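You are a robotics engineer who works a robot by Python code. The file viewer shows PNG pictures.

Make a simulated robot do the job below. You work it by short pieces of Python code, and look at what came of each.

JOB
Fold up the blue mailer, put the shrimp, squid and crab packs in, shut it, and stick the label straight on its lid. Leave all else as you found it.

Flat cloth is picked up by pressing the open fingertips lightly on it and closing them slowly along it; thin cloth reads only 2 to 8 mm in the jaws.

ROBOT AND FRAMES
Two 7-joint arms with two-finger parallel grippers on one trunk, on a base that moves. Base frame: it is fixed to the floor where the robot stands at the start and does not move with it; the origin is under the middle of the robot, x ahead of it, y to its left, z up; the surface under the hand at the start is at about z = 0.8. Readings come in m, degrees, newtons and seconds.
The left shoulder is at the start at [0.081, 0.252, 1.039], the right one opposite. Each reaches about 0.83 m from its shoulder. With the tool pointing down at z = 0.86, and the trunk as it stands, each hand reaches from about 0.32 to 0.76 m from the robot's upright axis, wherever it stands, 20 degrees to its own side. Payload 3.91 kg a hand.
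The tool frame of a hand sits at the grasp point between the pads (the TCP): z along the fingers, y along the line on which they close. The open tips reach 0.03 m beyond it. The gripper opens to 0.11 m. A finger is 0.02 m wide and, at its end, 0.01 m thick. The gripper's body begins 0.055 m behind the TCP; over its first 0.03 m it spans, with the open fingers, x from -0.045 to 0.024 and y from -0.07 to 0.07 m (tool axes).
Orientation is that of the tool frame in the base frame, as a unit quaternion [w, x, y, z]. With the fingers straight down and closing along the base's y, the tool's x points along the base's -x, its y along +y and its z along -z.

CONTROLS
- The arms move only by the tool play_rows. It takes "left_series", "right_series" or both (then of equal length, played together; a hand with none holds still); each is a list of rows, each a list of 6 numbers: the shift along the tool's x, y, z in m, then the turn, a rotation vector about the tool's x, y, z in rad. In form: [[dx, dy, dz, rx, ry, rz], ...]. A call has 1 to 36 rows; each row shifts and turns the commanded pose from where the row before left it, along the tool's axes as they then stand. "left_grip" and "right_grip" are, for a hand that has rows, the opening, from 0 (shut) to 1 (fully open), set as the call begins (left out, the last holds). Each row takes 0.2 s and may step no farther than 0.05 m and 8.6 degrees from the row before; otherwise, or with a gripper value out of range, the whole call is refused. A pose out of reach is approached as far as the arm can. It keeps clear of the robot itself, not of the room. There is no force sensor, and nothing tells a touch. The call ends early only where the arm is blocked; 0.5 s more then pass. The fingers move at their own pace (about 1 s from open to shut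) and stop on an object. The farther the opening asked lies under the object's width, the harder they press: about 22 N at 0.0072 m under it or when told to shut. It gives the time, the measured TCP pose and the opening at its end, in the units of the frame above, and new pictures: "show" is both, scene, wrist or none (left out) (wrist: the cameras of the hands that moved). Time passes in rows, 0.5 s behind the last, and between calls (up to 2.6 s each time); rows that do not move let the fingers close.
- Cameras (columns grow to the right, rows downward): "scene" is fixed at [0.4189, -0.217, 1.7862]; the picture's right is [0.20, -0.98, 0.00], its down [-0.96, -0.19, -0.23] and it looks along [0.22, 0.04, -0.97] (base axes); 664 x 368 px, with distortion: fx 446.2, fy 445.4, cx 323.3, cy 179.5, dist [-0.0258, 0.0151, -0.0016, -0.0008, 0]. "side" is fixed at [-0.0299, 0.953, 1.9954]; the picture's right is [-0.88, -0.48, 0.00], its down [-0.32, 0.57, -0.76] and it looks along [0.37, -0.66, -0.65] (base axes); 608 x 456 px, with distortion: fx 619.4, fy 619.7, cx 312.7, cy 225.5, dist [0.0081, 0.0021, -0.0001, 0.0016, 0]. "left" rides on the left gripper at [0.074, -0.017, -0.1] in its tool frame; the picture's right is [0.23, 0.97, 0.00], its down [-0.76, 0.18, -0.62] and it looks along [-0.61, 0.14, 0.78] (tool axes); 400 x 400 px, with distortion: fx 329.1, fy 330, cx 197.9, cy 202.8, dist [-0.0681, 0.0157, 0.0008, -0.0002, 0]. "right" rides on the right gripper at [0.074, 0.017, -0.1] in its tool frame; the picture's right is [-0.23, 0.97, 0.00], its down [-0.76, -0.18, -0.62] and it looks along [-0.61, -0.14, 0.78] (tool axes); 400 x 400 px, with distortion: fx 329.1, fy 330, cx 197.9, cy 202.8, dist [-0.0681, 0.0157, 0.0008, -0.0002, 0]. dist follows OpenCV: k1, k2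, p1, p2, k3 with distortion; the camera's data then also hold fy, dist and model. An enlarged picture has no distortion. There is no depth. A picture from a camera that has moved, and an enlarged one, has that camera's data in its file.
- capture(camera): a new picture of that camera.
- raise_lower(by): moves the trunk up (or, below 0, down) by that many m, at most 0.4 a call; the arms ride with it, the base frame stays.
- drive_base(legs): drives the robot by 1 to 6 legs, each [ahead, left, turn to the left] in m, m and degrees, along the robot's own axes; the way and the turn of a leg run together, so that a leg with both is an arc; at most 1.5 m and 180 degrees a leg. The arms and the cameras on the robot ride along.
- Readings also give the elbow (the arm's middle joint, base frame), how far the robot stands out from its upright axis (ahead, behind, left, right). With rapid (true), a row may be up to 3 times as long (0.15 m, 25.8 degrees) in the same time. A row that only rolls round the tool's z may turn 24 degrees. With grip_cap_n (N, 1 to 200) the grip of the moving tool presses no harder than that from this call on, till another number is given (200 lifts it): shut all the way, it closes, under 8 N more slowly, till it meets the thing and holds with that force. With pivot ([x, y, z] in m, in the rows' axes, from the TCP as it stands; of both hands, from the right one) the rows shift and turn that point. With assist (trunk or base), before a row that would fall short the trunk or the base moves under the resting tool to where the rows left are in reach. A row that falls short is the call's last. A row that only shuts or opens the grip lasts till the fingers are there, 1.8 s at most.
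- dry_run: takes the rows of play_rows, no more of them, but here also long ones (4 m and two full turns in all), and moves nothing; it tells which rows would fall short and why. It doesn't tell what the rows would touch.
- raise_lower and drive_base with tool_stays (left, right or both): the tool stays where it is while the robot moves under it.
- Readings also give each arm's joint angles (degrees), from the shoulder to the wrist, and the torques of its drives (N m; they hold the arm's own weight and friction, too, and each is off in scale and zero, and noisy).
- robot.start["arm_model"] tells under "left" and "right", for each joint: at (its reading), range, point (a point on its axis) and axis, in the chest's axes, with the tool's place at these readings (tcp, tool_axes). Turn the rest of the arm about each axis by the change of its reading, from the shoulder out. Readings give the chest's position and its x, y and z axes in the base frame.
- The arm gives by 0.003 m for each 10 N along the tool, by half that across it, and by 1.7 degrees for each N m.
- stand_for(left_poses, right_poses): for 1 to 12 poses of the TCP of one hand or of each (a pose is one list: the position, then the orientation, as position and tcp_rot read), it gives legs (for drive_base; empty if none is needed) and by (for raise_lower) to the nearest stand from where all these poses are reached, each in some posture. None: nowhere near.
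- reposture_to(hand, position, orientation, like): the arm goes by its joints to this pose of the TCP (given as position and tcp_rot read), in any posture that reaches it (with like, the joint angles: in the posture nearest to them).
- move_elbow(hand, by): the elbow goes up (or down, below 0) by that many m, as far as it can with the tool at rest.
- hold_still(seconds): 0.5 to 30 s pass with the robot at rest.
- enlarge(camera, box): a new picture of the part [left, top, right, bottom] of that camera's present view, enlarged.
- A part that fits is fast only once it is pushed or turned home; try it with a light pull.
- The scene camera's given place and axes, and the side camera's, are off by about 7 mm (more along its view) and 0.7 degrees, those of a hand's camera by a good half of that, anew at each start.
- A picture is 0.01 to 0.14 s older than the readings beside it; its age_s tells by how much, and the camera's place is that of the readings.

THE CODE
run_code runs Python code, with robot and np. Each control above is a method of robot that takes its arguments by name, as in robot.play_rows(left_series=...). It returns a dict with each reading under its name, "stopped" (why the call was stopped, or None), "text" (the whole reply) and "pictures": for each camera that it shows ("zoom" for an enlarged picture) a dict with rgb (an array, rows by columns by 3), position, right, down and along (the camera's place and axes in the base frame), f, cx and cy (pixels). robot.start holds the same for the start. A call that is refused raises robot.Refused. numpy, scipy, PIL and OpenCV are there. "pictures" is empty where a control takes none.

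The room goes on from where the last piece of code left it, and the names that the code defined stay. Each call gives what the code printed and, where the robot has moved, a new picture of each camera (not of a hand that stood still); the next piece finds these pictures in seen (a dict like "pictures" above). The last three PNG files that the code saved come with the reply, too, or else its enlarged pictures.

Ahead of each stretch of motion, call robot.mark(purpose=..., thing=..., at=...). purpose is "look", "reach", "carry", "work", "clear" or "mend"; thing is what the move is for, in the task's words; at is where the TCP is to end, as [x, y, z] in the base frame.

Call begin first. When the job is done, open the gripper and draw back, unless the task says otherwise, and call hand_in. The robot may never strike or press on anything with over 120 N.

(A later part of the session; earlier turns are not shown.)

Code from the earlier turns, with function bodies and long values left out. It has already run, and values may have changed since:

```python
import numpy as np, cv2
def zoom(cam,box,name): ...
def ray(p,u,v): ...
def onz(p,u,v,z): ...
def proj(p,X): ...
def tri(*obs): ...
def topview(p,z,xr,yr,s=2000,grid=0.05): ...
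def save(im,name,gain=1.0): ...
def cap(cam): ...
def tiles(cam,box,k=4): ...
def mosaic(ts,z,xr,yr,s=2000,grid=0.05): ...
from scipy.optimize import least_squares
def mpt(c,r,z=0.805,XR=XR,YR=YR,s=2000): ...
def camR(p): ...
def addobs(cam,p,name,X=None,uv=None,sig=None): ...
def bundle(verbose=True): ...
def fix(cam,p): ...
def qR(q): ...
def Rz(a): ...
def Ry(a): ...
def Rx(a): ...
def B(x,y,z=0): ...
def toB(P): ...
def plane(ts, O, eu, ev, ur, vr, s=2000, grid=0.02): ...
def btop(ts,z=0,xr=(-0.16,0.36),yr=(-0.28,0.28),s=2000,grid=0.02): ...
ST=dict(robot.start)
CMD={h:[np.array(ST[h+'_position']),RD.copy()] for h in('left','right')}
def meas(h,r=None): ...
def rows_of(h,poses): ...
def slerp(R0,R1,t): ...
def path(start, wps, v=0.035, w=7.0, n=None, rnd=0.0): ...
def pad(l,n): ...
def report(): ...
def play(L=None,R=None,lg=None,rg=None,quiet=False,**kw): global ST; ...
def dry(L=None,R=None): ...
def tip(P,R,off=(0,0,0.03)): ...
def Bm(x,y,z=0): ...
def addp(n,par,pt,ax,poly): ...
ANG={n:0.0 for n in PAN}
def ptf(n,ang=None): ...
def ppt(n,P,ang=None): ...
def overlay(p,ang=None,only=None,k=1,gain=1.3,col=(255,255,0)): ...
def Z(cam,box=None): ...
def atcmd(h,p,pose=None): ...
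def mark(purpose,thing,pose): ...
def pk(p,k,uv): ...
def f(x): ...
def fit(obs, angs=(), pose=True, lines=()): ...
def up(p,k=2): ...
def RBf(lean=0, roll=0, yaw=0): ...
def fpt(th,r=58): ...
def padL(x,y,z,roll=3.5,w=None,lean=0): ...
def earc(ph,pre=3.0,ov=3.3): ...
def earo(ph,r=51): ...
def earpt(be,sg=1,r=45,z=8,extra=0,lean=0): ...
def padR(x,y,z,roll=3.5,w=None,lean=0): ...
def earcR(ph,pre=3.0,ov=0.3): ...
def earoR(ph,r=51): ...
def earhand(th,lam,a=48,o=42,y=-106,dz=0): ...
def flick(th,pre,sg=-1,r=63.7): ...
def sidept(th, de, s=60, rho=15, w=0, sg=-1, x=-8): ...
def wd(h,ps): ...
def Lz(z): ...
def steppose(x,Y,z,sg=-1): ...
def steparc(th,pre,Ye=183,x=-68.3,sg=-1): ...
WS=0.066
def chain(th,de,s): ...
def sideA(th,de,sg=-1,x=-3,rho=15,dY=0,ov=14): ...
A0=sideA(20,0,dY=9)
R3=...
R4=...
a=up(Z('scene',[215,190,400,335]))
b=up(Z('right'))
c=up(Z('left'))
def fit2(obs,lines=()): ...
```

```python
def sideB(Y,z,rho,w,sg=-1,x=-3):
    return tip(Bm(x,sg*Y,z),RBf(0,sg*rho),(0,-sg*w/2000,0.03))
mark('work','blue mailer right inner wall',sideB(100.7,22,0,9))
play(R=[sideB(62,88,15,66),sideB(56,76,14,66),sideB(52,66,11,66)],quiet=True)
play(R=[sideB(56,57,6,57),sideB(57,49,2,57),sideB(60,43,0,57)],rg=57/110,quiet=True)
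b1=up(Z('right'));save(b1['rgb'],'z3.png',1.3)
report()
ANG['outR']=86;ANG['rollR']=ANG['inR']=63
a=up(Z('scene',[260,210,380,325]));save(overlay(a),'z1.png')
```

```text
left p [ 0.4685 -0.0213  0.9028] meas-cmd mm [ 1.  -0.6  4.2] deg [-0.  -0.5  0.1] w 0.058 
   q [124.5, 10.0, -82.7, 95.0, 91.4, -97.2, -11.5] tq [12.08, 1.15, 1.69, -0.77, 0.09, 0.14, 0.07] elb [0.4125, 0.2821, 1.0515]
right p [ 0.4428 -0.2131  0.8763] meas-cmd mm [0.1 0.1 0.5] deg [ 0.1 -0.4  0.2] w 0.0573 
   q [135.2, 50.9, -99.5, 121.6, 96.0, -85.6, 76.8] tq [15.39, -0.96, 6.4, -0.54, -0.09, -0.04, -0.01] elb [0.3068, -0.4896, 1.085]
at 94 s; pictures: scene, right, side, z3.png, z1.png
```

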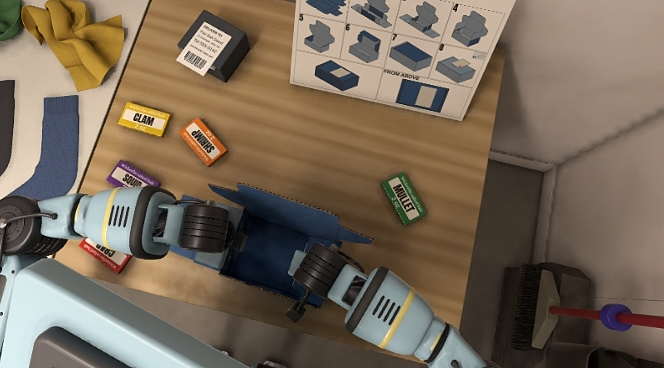

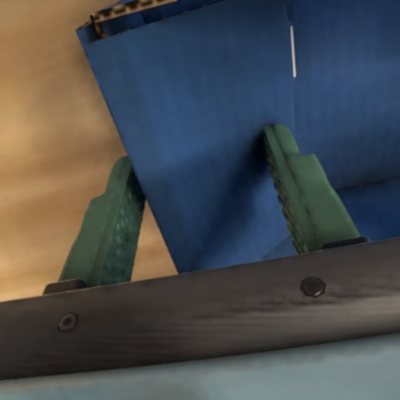

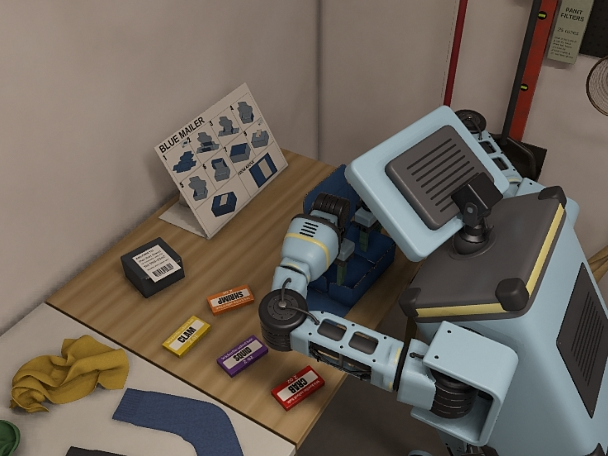

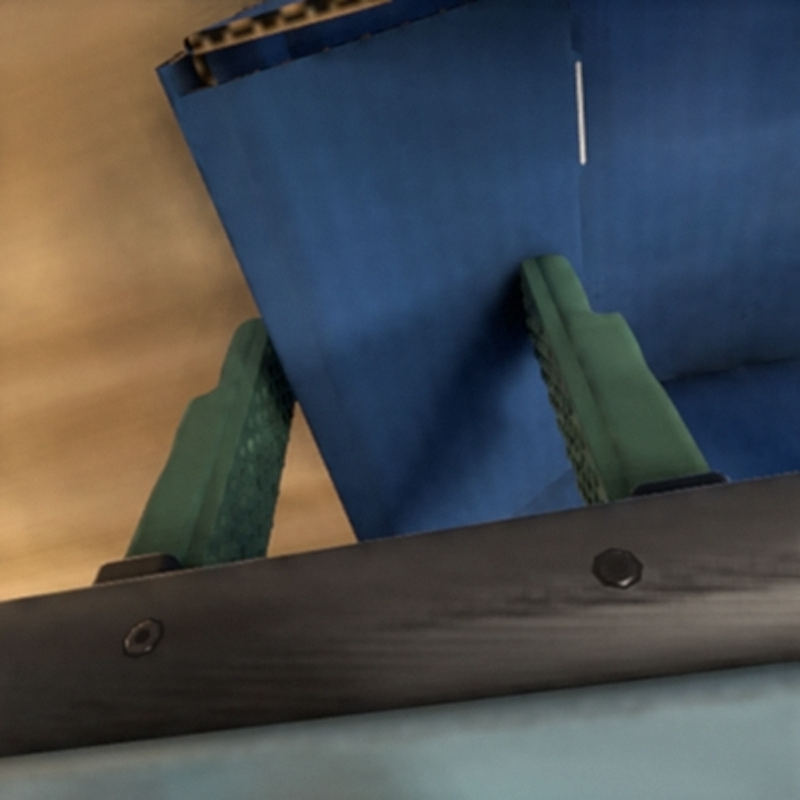

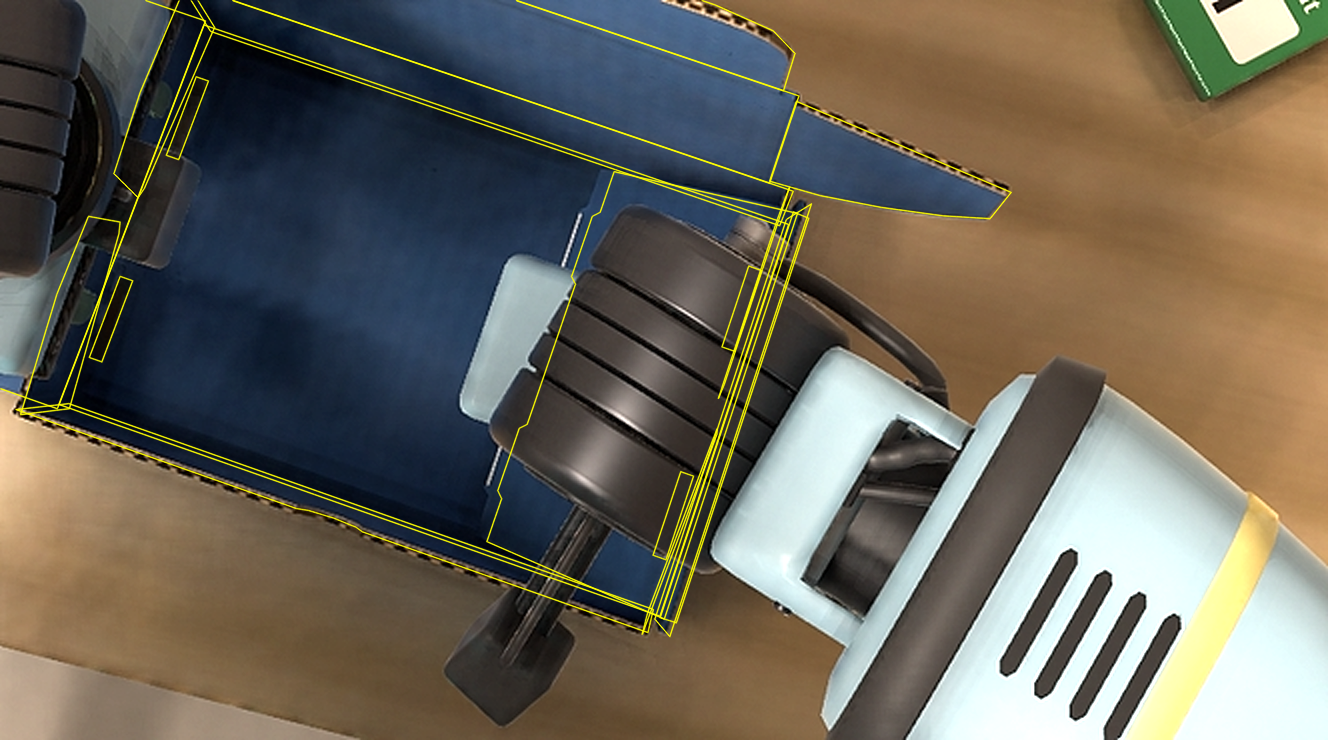

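```python
play(R=[sideB(75,34,0,38),sideB(78,29,0,38)],rg=38/110,quiet=True)
play(R=[sideB(92,23,0,20)],rg=20/110,quiet=True)
b1=up(Z('right'));save(b1['rgb'],'z3.png',1.5)
play(R=[sideB(100.7,22,0,9),sideB(100.7,22,0,9)],rg=0.0,grip_cap_n=12)
ANG['outR']=90;ANG['rollR']=ANG['inR']=90
b=up(Z('right'));save(b['rgb'],'z2.png',1.5)
a=up(Z('side',[330,215,420,300]),1.5);save(a['rgb'],'z1.png',2.2)
print(ST['text'])
```

```text
t 95.8
left p [ 0.4682 -0.0196  0.9026] meas-cmd mm [0.7 1.1 4. ] deg [-0.3 -0.4 -0.2] w 0.0586 
   q [124.2, 9.9, -82.6, 95.0, 91.2, -97.3, -11.6] tq [11.86, 1.39, 1.91, -0.4, 0.05, -0.24, 0.01] elb [0.4144, 0.2809, 1.0533]
right p [ 0.4424 -0.2244  0.8584] meas-cmd mm [1.7 5.4 3.6] deg [ 0.9 -0.3  0.3] w 0.0235 
   q [133.9, 53.3, -101.9, 122.1, 93.9, -82.9, 74.6] tq [13.26, 3.24, 3.5, -1.38, -0.68, -2.77, -0.16] elb [0.3004, -0.5033, 1.0772]
clock: 95.8
left_position: [0.4682, -0.0196, 0.9026]
left_tcp_rot: [0.004, 0.748, 0.663, 0.001]
left_grip_width: 0.0586
left_joint angles: [124.2, 9.9, -82.6, 95.0, 91.2, -97.3, -11.6]
left_joint torques: [11.86, 1.39, 1.91, -0.4, 0.05, -0.24, 0.01]
left_elbow: [0.4144, 0.2809, 1.0533]
right_position: [0.4424, -0.2244, 0.8584]
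right_tcp_rot: [0.002, 0.058, 0.998, 0.008]
right_grip_width: 0.0235
right_joint angles: [133.9, 53.3, -101.9, 122.1, 93.9, -82.9, 74.6]
right_joint torques: [13.26, 3.24, 3.5, -1.38, -0.68, -2.77, -0.16]
right_elbow: [0.3004, -0.5033, 1.0772]
right joints allow a turn about the tool's z of: [90.0, -240.0]
trunk travel left (down, up): [-0.301, 0.213]
robot x, y, heading: [0.0017, 0.0003, -0.3]
stands out: [0.526, 0.316, 0.338, 0.569]
chest position: [0.0608, 0.002, 1.0539]
chest axes: [[0.8358, -0.0003, -0.549], [-0.0003, 1.0, -0.001], [0.549, 0.001, 0.8358]]
at 96 s; pictures: scene, right, side, z3.png, z2.png, z1.png
```

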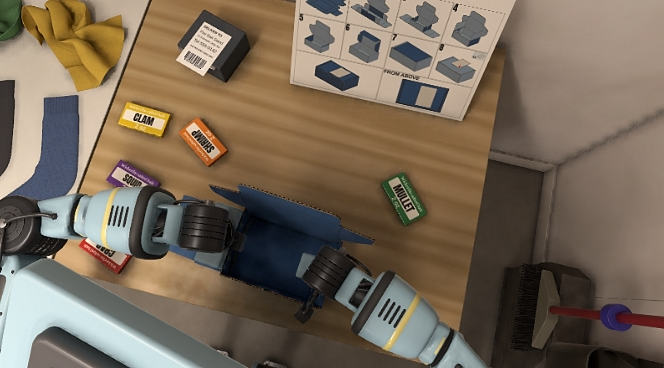

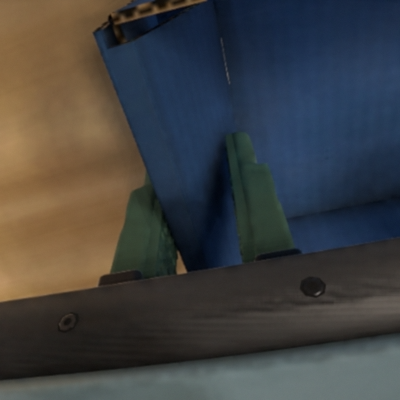

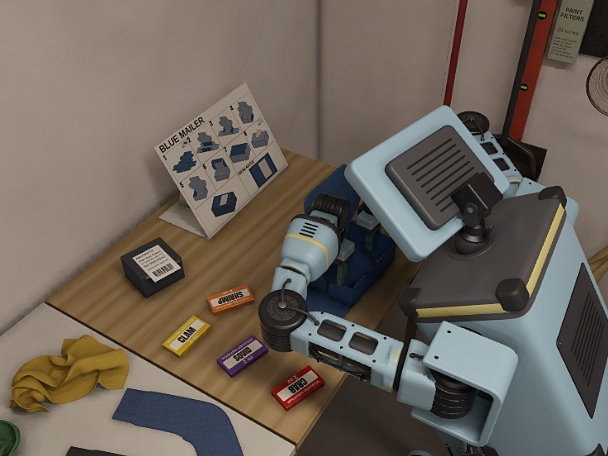

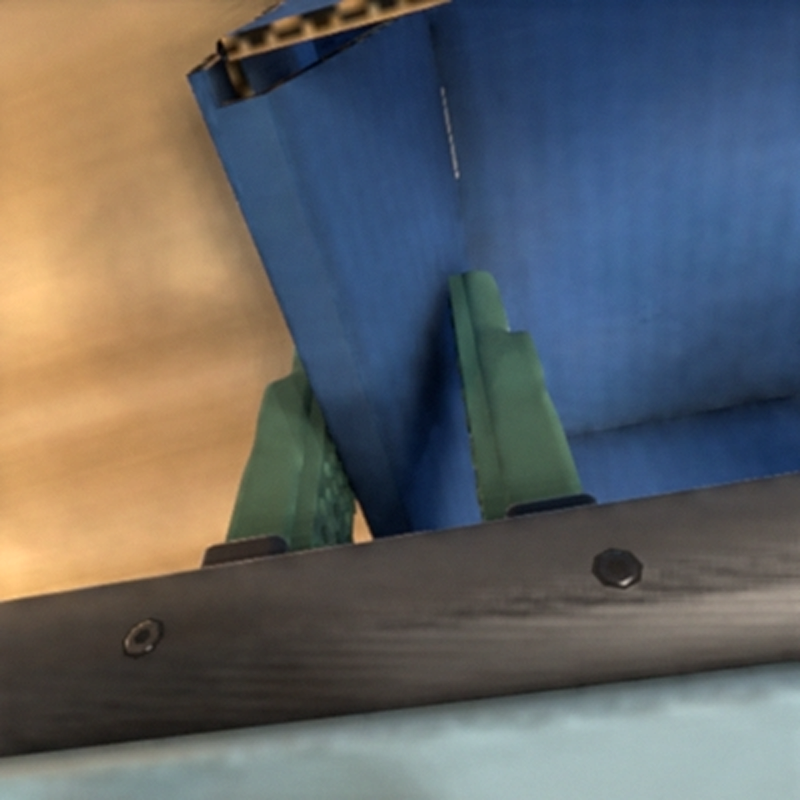

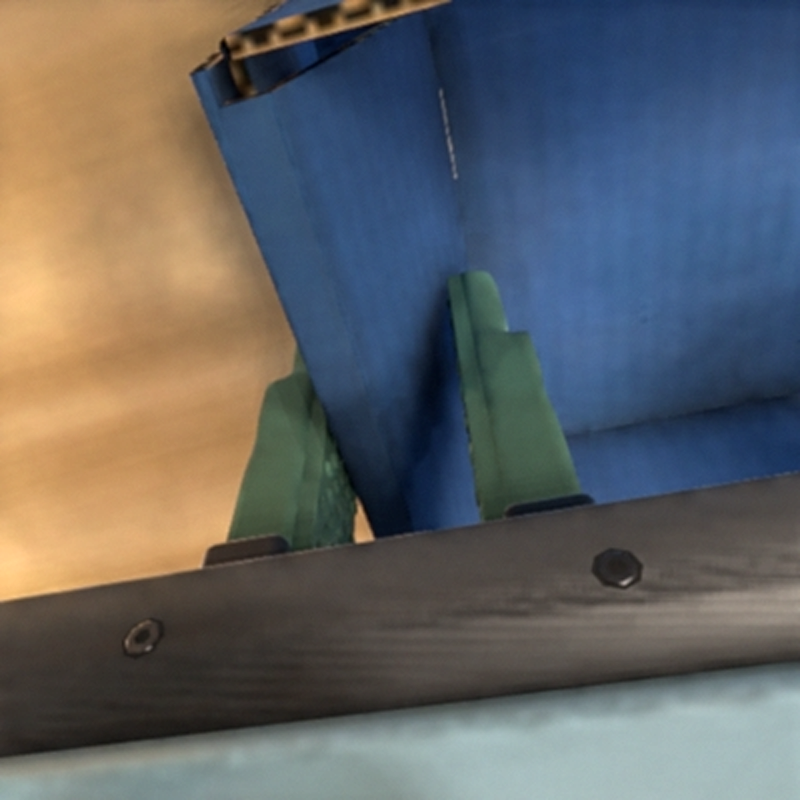

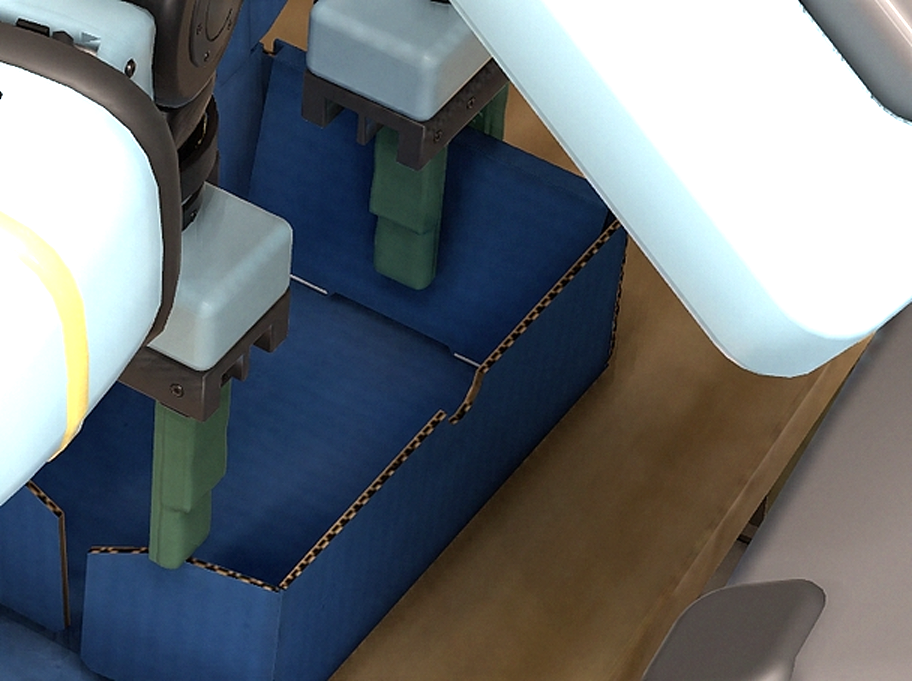

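```python
play(R=[sideB(100.2,25.5,0,9),sideB(100.5,28,0,9),sideB(100.5,28,0,9)],rg=0.0,grip_cap_n=12)
b=up(Z('right'));save(b['rgb'],'z2.png',1.5)
a=up(Z('side',[345,220,405,275]),1.5);save(a['rgb'],'z1.png',2.2)
```

```text
t 97.2
left p [ 0.4677 -0.0208  0.9034] meas-cmd mm [ 0.2 -0.1  4.8] deg [-0.2 -0.3 -0.2] w 0.0584 
   q [124.2, 9.9, -82.6, 95.1, 91.2, -97.3, -11.6] tq [11.98, 1.68, 2.14, -0.93, -0.23, 0.0, 0.13] elb [0.4144, 0.2809, 1.0533]
right p [ 0.4418 -0.2282  0.8607] meas-cmd mm [ 1.   1.4 -0.1] deg [ 0.6 -0.   0. ] w 0.0223 
   q [134.2, 53.6, -101.7, 122.2, 94.1, -83.6, 74.7] tq [16.18, 0.58, 6.4, -0.38, -0.23, -1.27, -0.09] elb [0.2984, -0.5016, 1.0791]
at 97 s; pictures: scene, right, side, z2.png, z1.png
```

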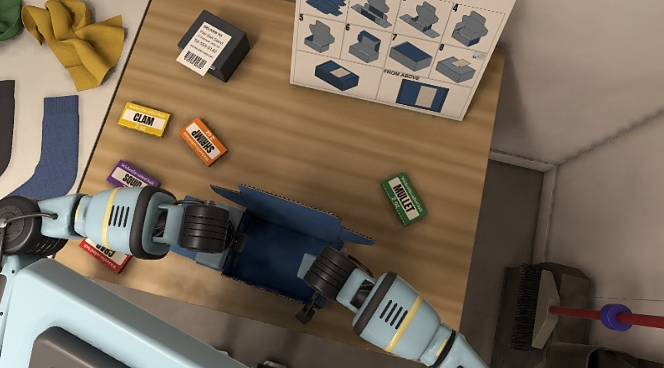

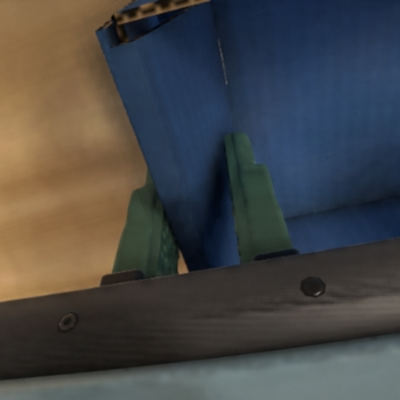

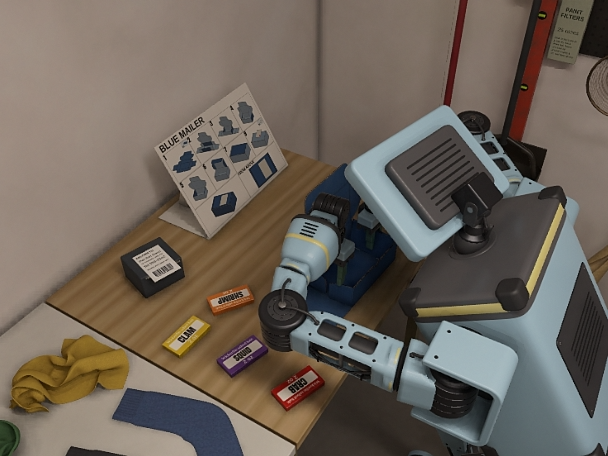

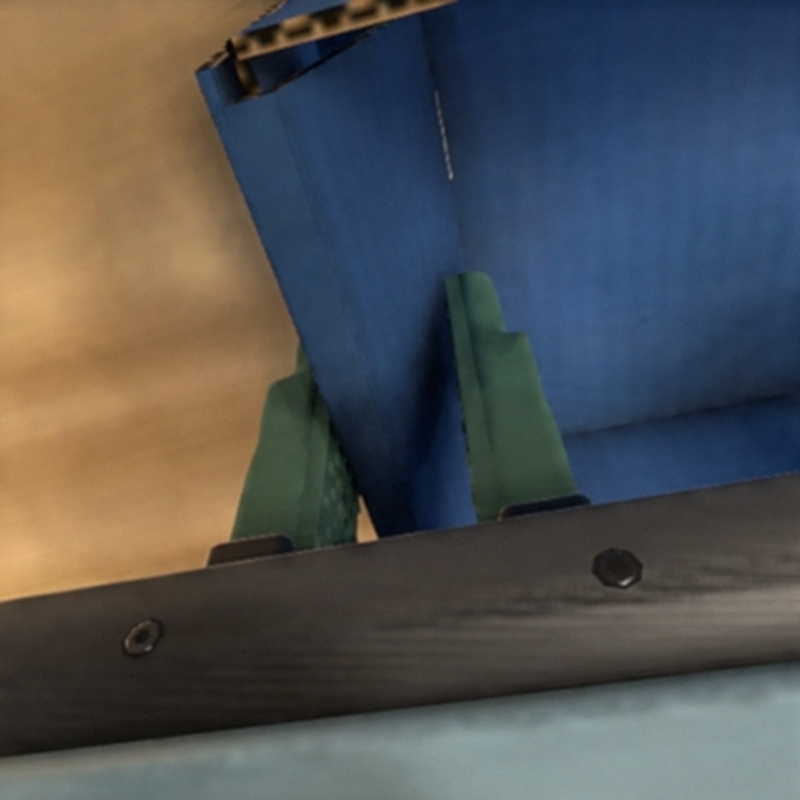

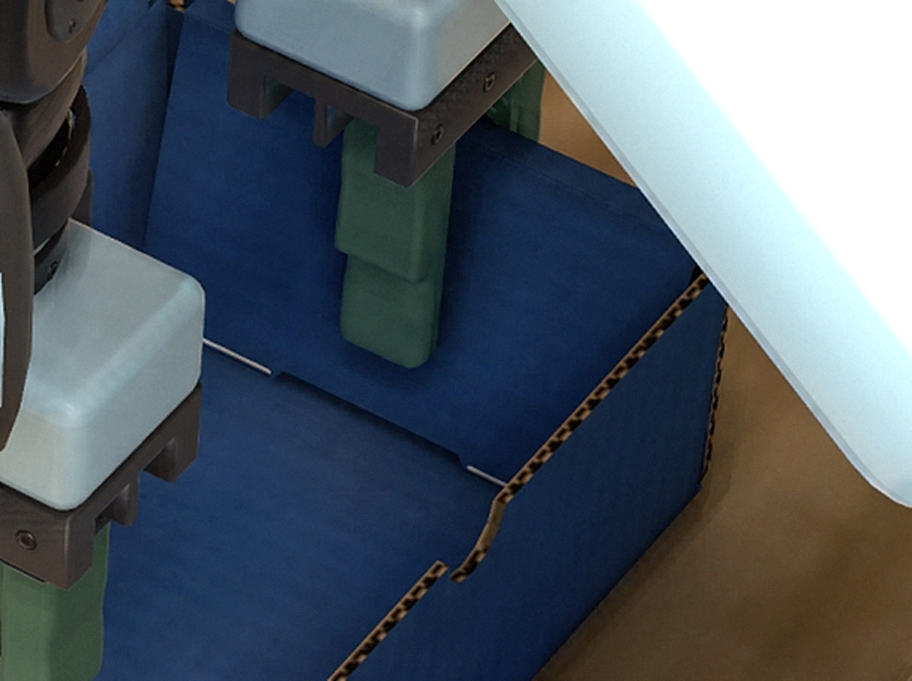

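```python
play(R=[sideB(100.2,26,0,9)]*3,rg=0.0,grip_cap_n=200)
b=up(Z('right'));save(b['rgb'],'z2.png',1.5)
a=up(Z('side',[345,220,405,275]),1.5);save(a['rgb'],'z1.png',2.2)
```

```text
t 97.8
left p [ 0.4678 -0.0211  0.9034] meas-cmd mm [ 0.3 -0.4  4.8] deg [-0.2 -0.5 -0.2] w 0.0584 
   q [124.2, 9.9, -82.6, 95.1, 91.1, -97.2, -11.6] tq [12.48, 1.47, 1.62, -0.62, -0.15, -0.07, 0.05] elb [0.4144, 0.2809, 1.0533]
right p [ 0.4406 -0.23    0.8589] meas-cmd mm [-0.2 -0.7  0.1] deg [ 0.9 -0.1 -0.1] w 0.0207 
   q [134.0, 54.0, -101.5, 122.3, 94.0, -83.3, 74.5] tq [15.91, -1.23, 6.35, -0.6, 0.05, -1.09, -0.04] elb [0.2972, -0.5032, 1.0796]
at 98 s; pictures: scene, side, z2.png, z1.png
```

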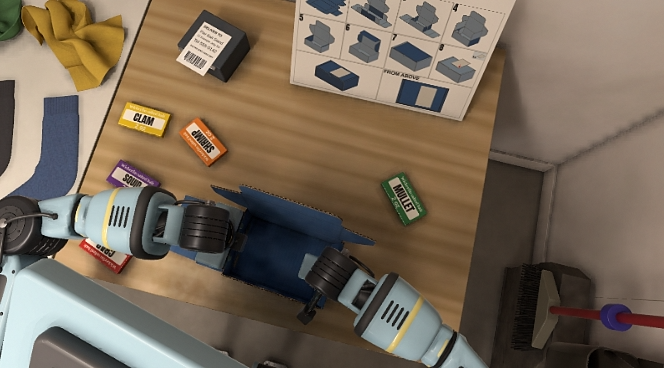

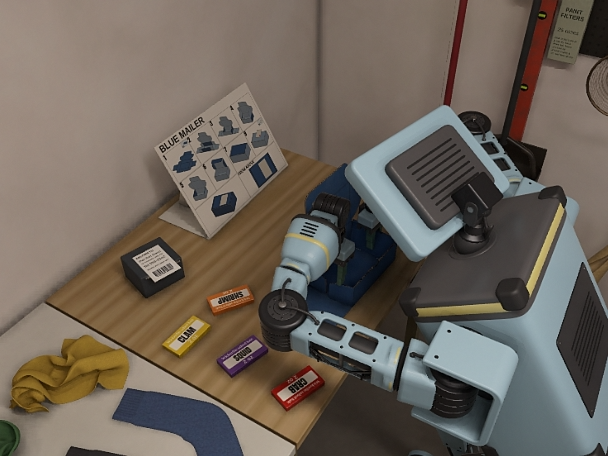

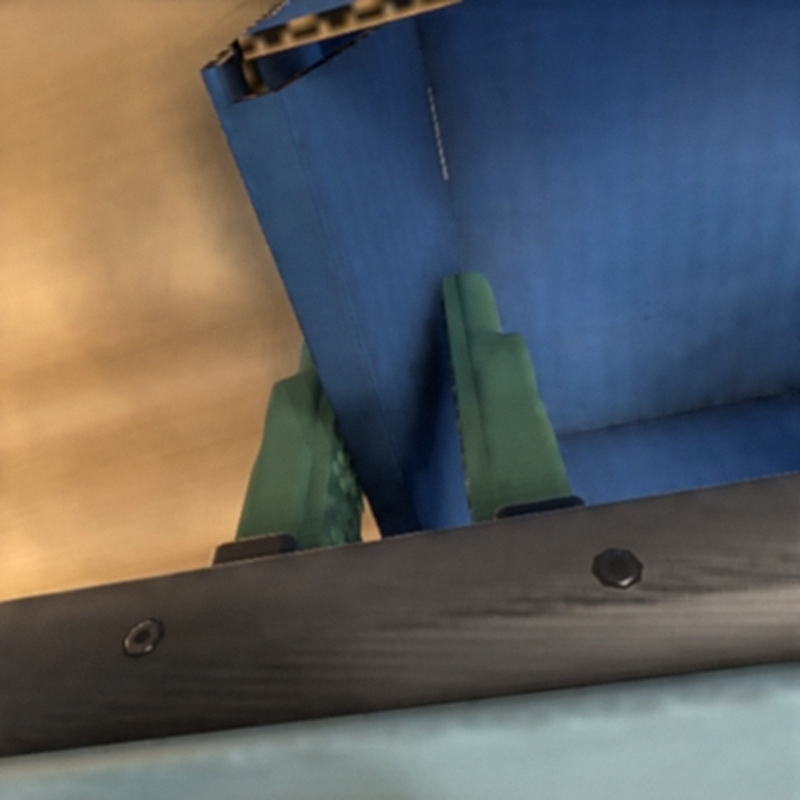

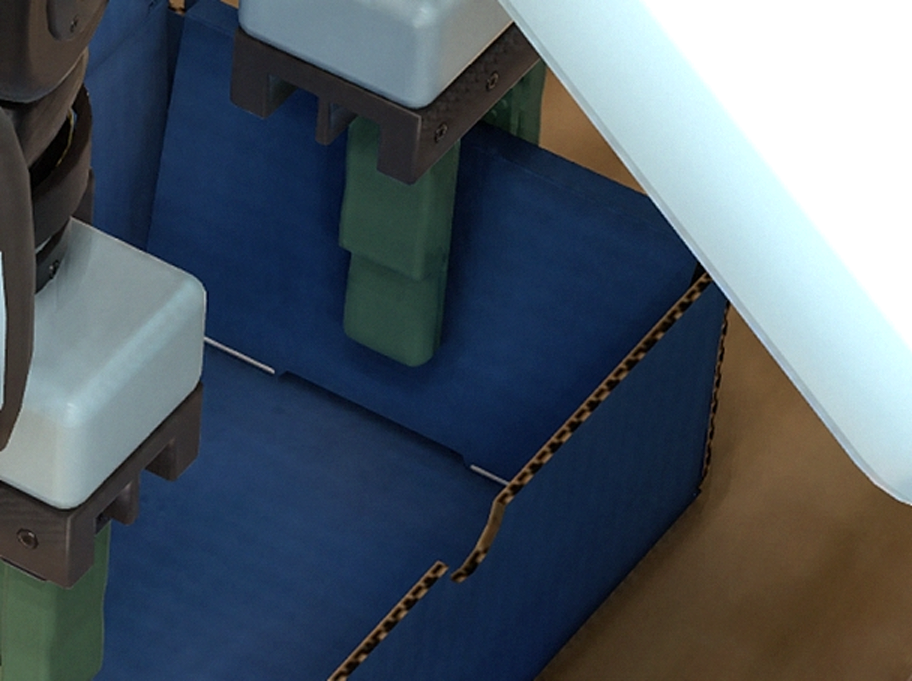

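```python
z1=up(Z('right',[80,0,170,90]));save(z1['rgb'],'z1.png',1.6)
z2=up(Z('scene',[215,190,375,325]));save(z2['rgb'],'z2.png',1.8)
z3=up(Z('side',[335,215,415,300]),1.5);save(overlay(z3,gain=2),'z3.png')
```

```text
at 98 s; pictures: z1.png, z2.png, z3.png
```

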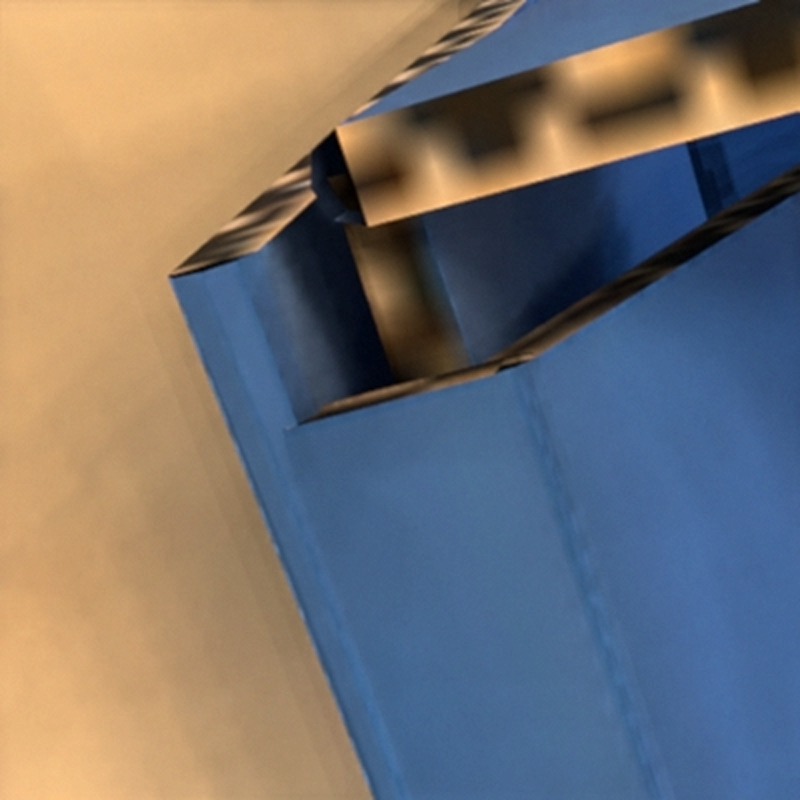

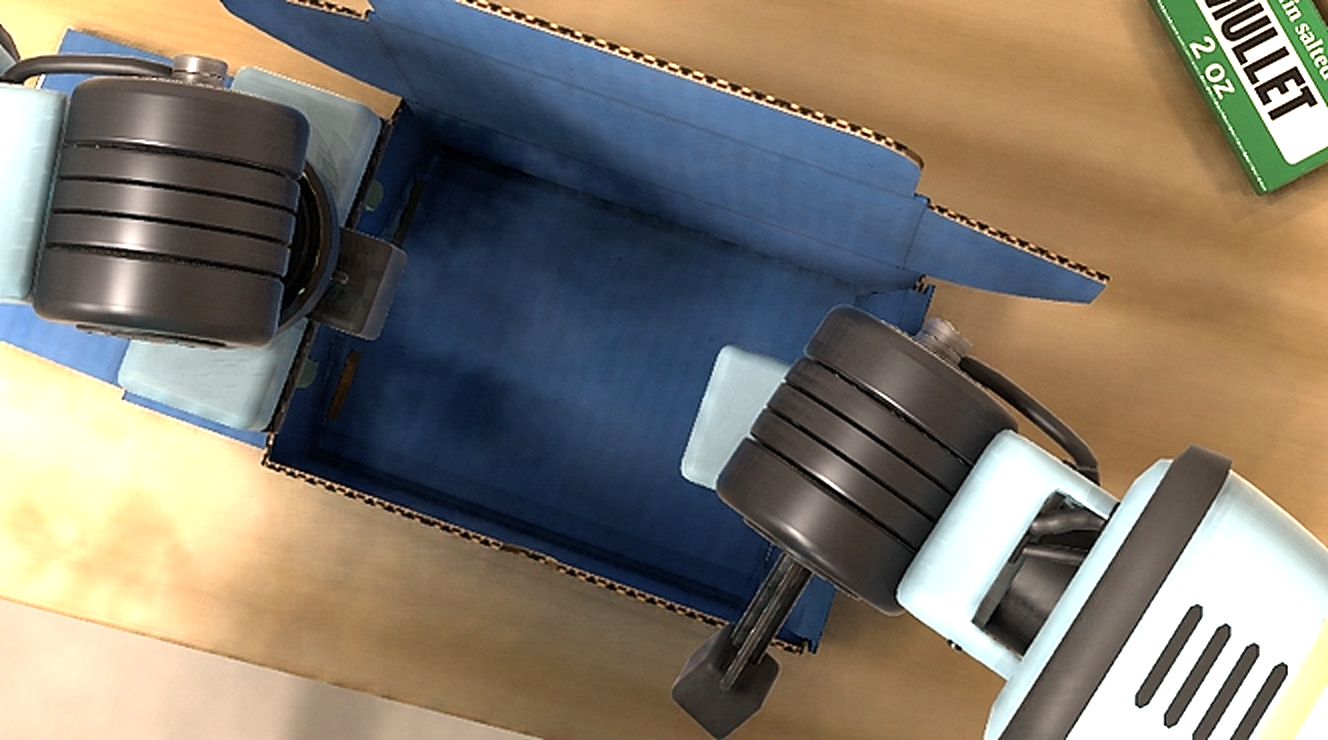

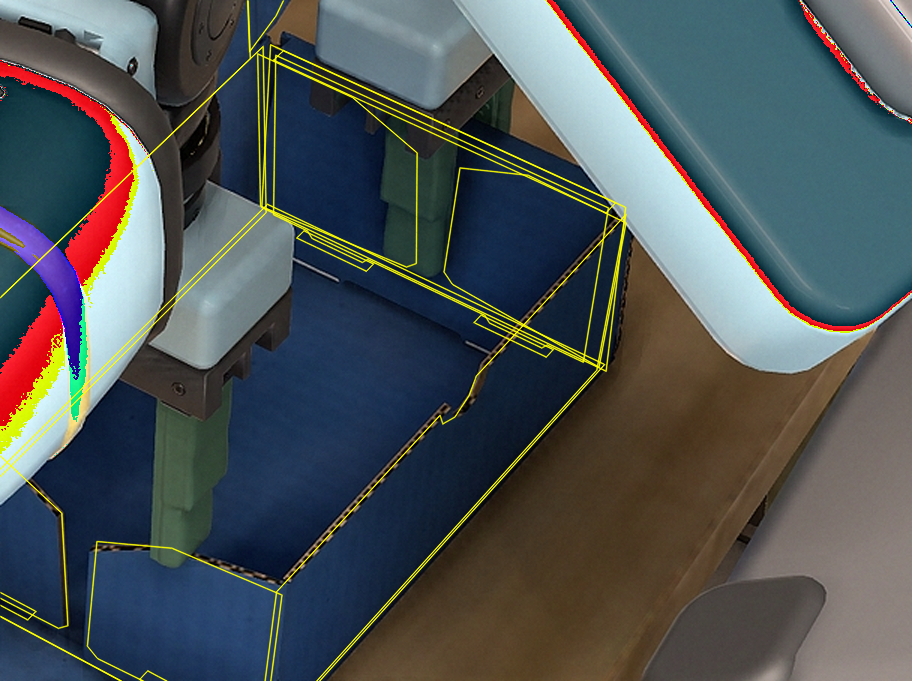

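```python
play(R=[sideB(101,25.5,2,9),sideB(101.5,25.2,4.5,9),sideB(101.5,25.2,5.5,9),sideB(101.5,25.2,5.5,9)],rg=0.0)
b=up(Z('right'));save(b['rgb'],'z2.png',1.5)
a=up(Z('side',[345,220,405,275]),1.5);save(a['rgb'],'z1.png',2.2)
```

```text
t 99.1
left p [ 0.4678 -0.0209  0.9034] meas-cmd mm [ 0.3 -0.2  4.8] deg [-0.1 -0.6  0.1] w 0.0581 
   q [124.2, 10.0, -82.6, 95.1, 91.1, -97.3, -11.6] tq [12.57, 1.51, 1.92, -0.48, -0.05, 0.07, 0.15] elb [0.4144, 0.2809, 1.0533]
right p [ 0.4399 -0.2353  0.859 ] meas-cmd mm [-0.4 -1.9  1.6] deg [-0.1 -0.1 -0.2] w 0.014 
   q [132.8, 57.6, -100.3, 123.0, 94.5, -80.1, 71.7] tq [13.28, -2.56, 5.9, 0.34, 0.22, 0.69, -0.07] elb [0.2799, -0.5192, 1.0712]
at 99 s; pictures: scene, right, side, z2.png, z1.png
```

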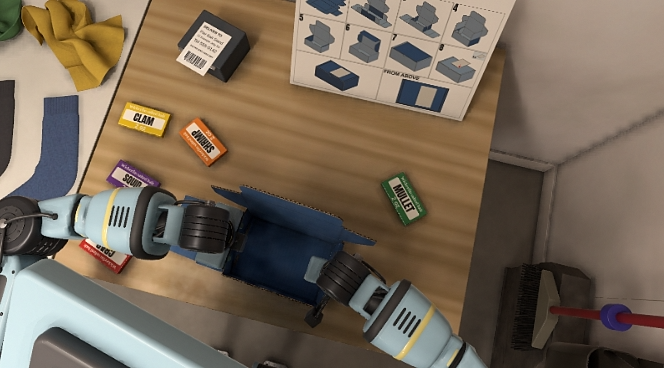

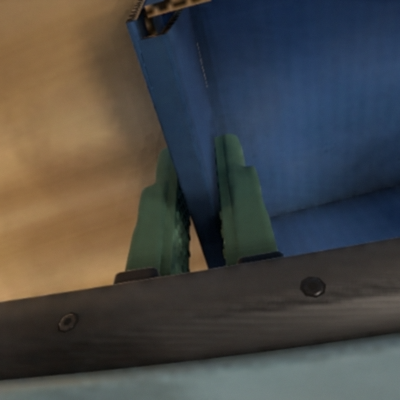

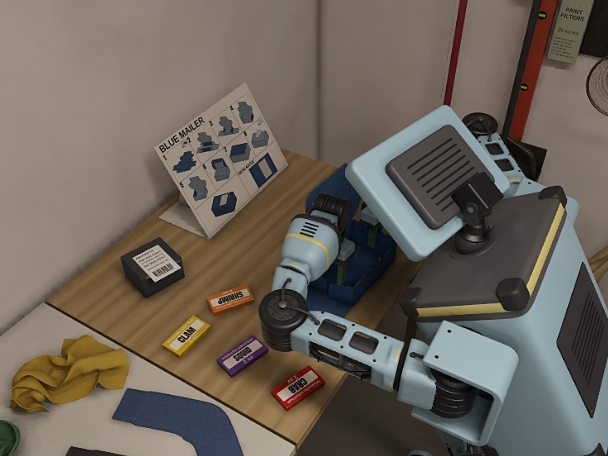

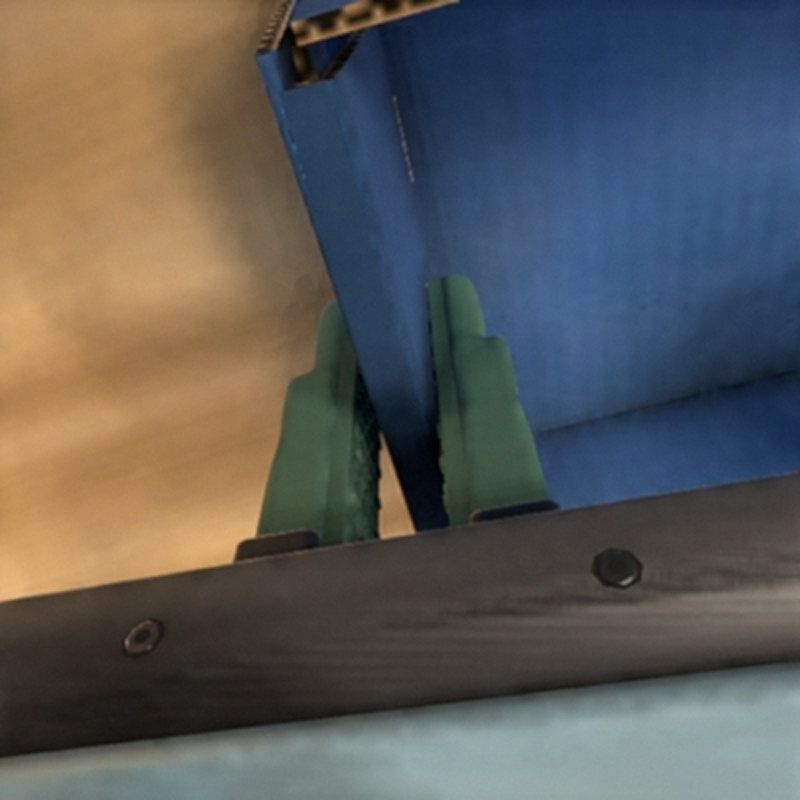

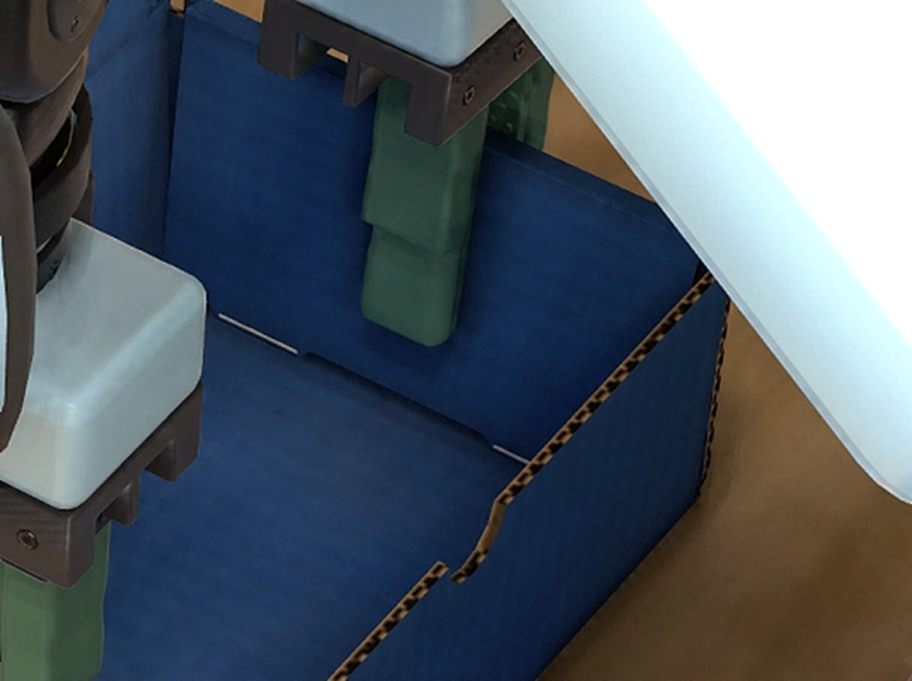

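```python
play(R=[sideB(103,21,2.5,9),sideB(103.3,16,-0.7,9)],rg=0.0,grip_cap_n=4)
play(R=[sideB(104,17.2,0,9),sideB(104.3,17.2,0.5,9),sideB(104.3,17.2,0.5,9)],rg=0.0,grip_cap_n=200)
b=up(Z('right'));save(b['rgb'],'z2.png',1.5)
a=up(Z('side',[345,220,405,275]),1.5);save(a['rgb'],'z1.png',2.2)
```

```text
t 99.9
left p [ 0.4678 -0.0205  0.9034] meas-cmd mm [0.3 0.2 4.8] deg [-0.1 -0.6  0.1] w 0.0586 
   q [124.2, 9.9, -82.6, 95.1, 91.1, -97.3, -11.6] tq [12.99, 1.65, 2.33, -0.53, -0.08, 0.05, 0.15] elb [0.4144, 0.2809, 1.0533]
right p [ 0.442  -0.2318  0.8513] meas-cmd mm [1.5 0.2 2.4] deg [ 0.3 -0.2 -0.1] w 0.0157 
   q [132.9, 53.7, -101.8, 122.3, 92.6, -83.9, 74.9] tq [12.71, -0.43, 4.61, -0.14, -0.04, -0.7, -0.06] elb [0.3001, -0.5028, 1.0736]
t 100.6
left p [ 0.4678 -0.0206  0.9034] meas-cmd mm [0.3 0.1 4.8] deg [-0.1 -0.6  0.1] w 0.0586 
   q [124.2, 10.0, -82.6, 95.1, 91.1, -97.3, -11.6] tq [11.72, 0.83, 2.4, -0.72, -0.01, 0.03, 0.02] elb [0.4144, 0.2809, 1.0533]
right p [ 0.4401 -0.234   0.8509] meas-cmd mm [-0.2 -0.4  0.9] deg [-0.4 -0.1 -0.3] w 0.0091 
   q [132.7, 54.5, -101.6, 122.5, 92.5, -83.5, 74.4] tq [13.39, -1.22, 5.8, -0.91, -0.03, 0.54, -0.03] elb [0.2956, -0.5061, 1.0743]
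at 101 s; pictures: scene, right, side, z2.png, z1.png
```

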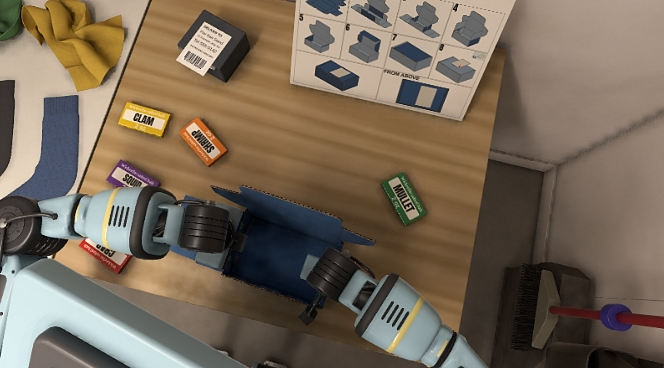

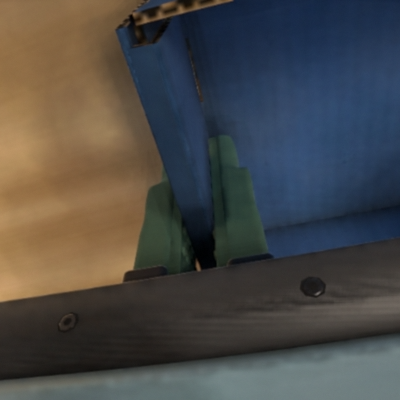

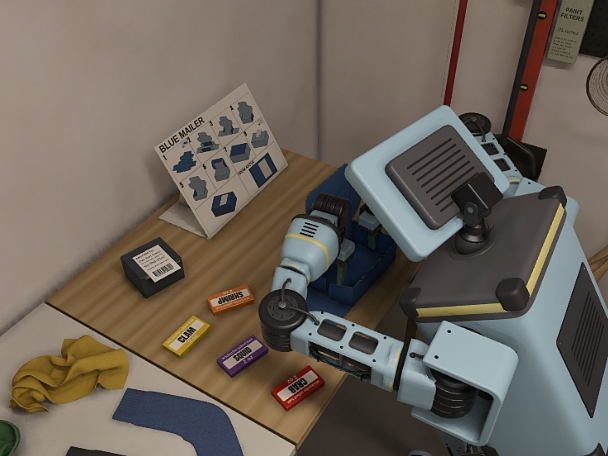

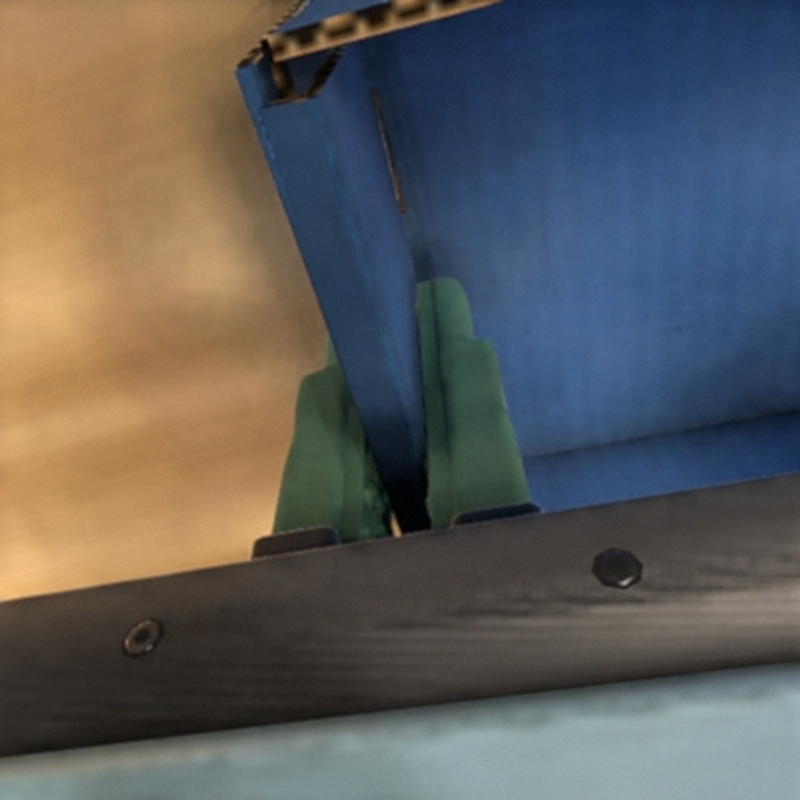

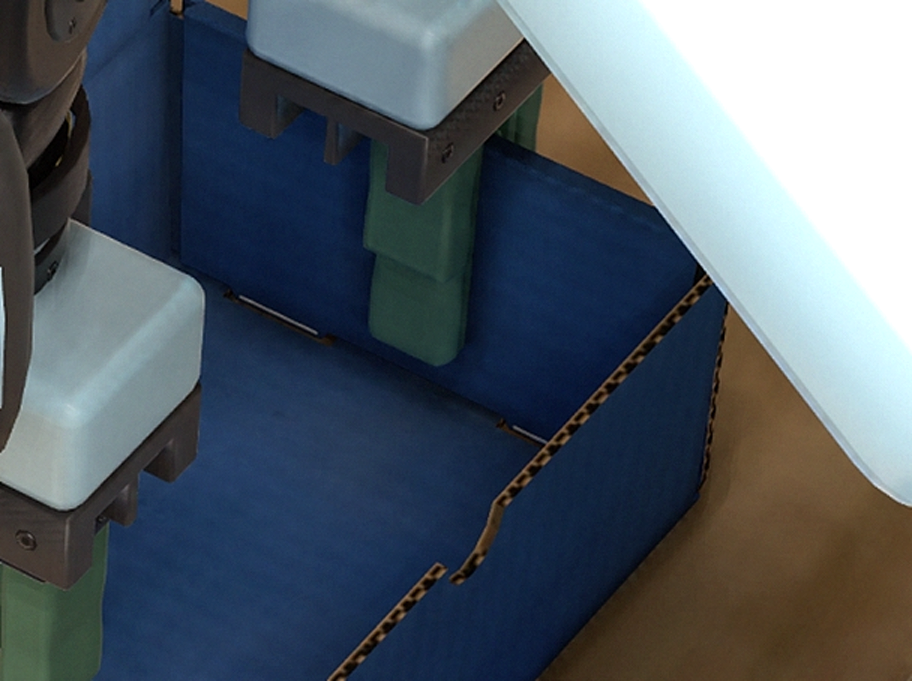

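```python
z0=up(Z('side',[355,235,390,262]),1.5)
play(R=[sideB(104.3,15,0,9),sideB(104.3,11,0,9),sideB(104.3,9,0,9)],rg=0.0,grip_cap_n=3)
print(ST['text'][:200])
b=up(Z('right'));save(b['rgb'],'z2.png',1.5)
z1=up(Z('side',[355,235,390,262]),1.5);save(np.vstack([z0['rgb'],z1['rgb']]),'z1.png',2.0)
```

```text
t 101.5
left p [ 0.4678 -0.0206  0.9034] meas-cmd mm [0.3 0.1 4.8] deg [-0.  -0.5  0.1] w 0.0586 
   q [124.2, 10.0, -82.6, 95.1, 91.1, -97.3, -11.6] tq [12.41, 0.7, 1.92, -0.63, -0.12, 0.22, 0.08] elb [0.4144, 0.2809, 1.0533]
right p [ 0.4394 -0.2339  0.8434] meas-cmd mm [-0.9 -0.5  1.6] deg [-0.  -0.2 -0.1] w 0.0097 
   q [131.9, 54.2, -102.0, 122.5, 91.4, -83.0, 74.8] tq [13.97, -2.03, 6.56, -0.06, -0.01, 0.7, -0.15] elb [0.2946, -0.5065, 1.0685]
clock: 101.5
left_position: [0.4678, -0.0206, 0.9034]
left_tcp_rot: [0.003, 0.747, 0.665, 0.003]
left_grip_width: 0.0586
left_joint angles: [124.2, 10.0, -82.6, 95.1, 91.1, -97.3, -11.6]
left_joint to
at 102 s; pictures: scene, right, side, z2.png, z1.png
```

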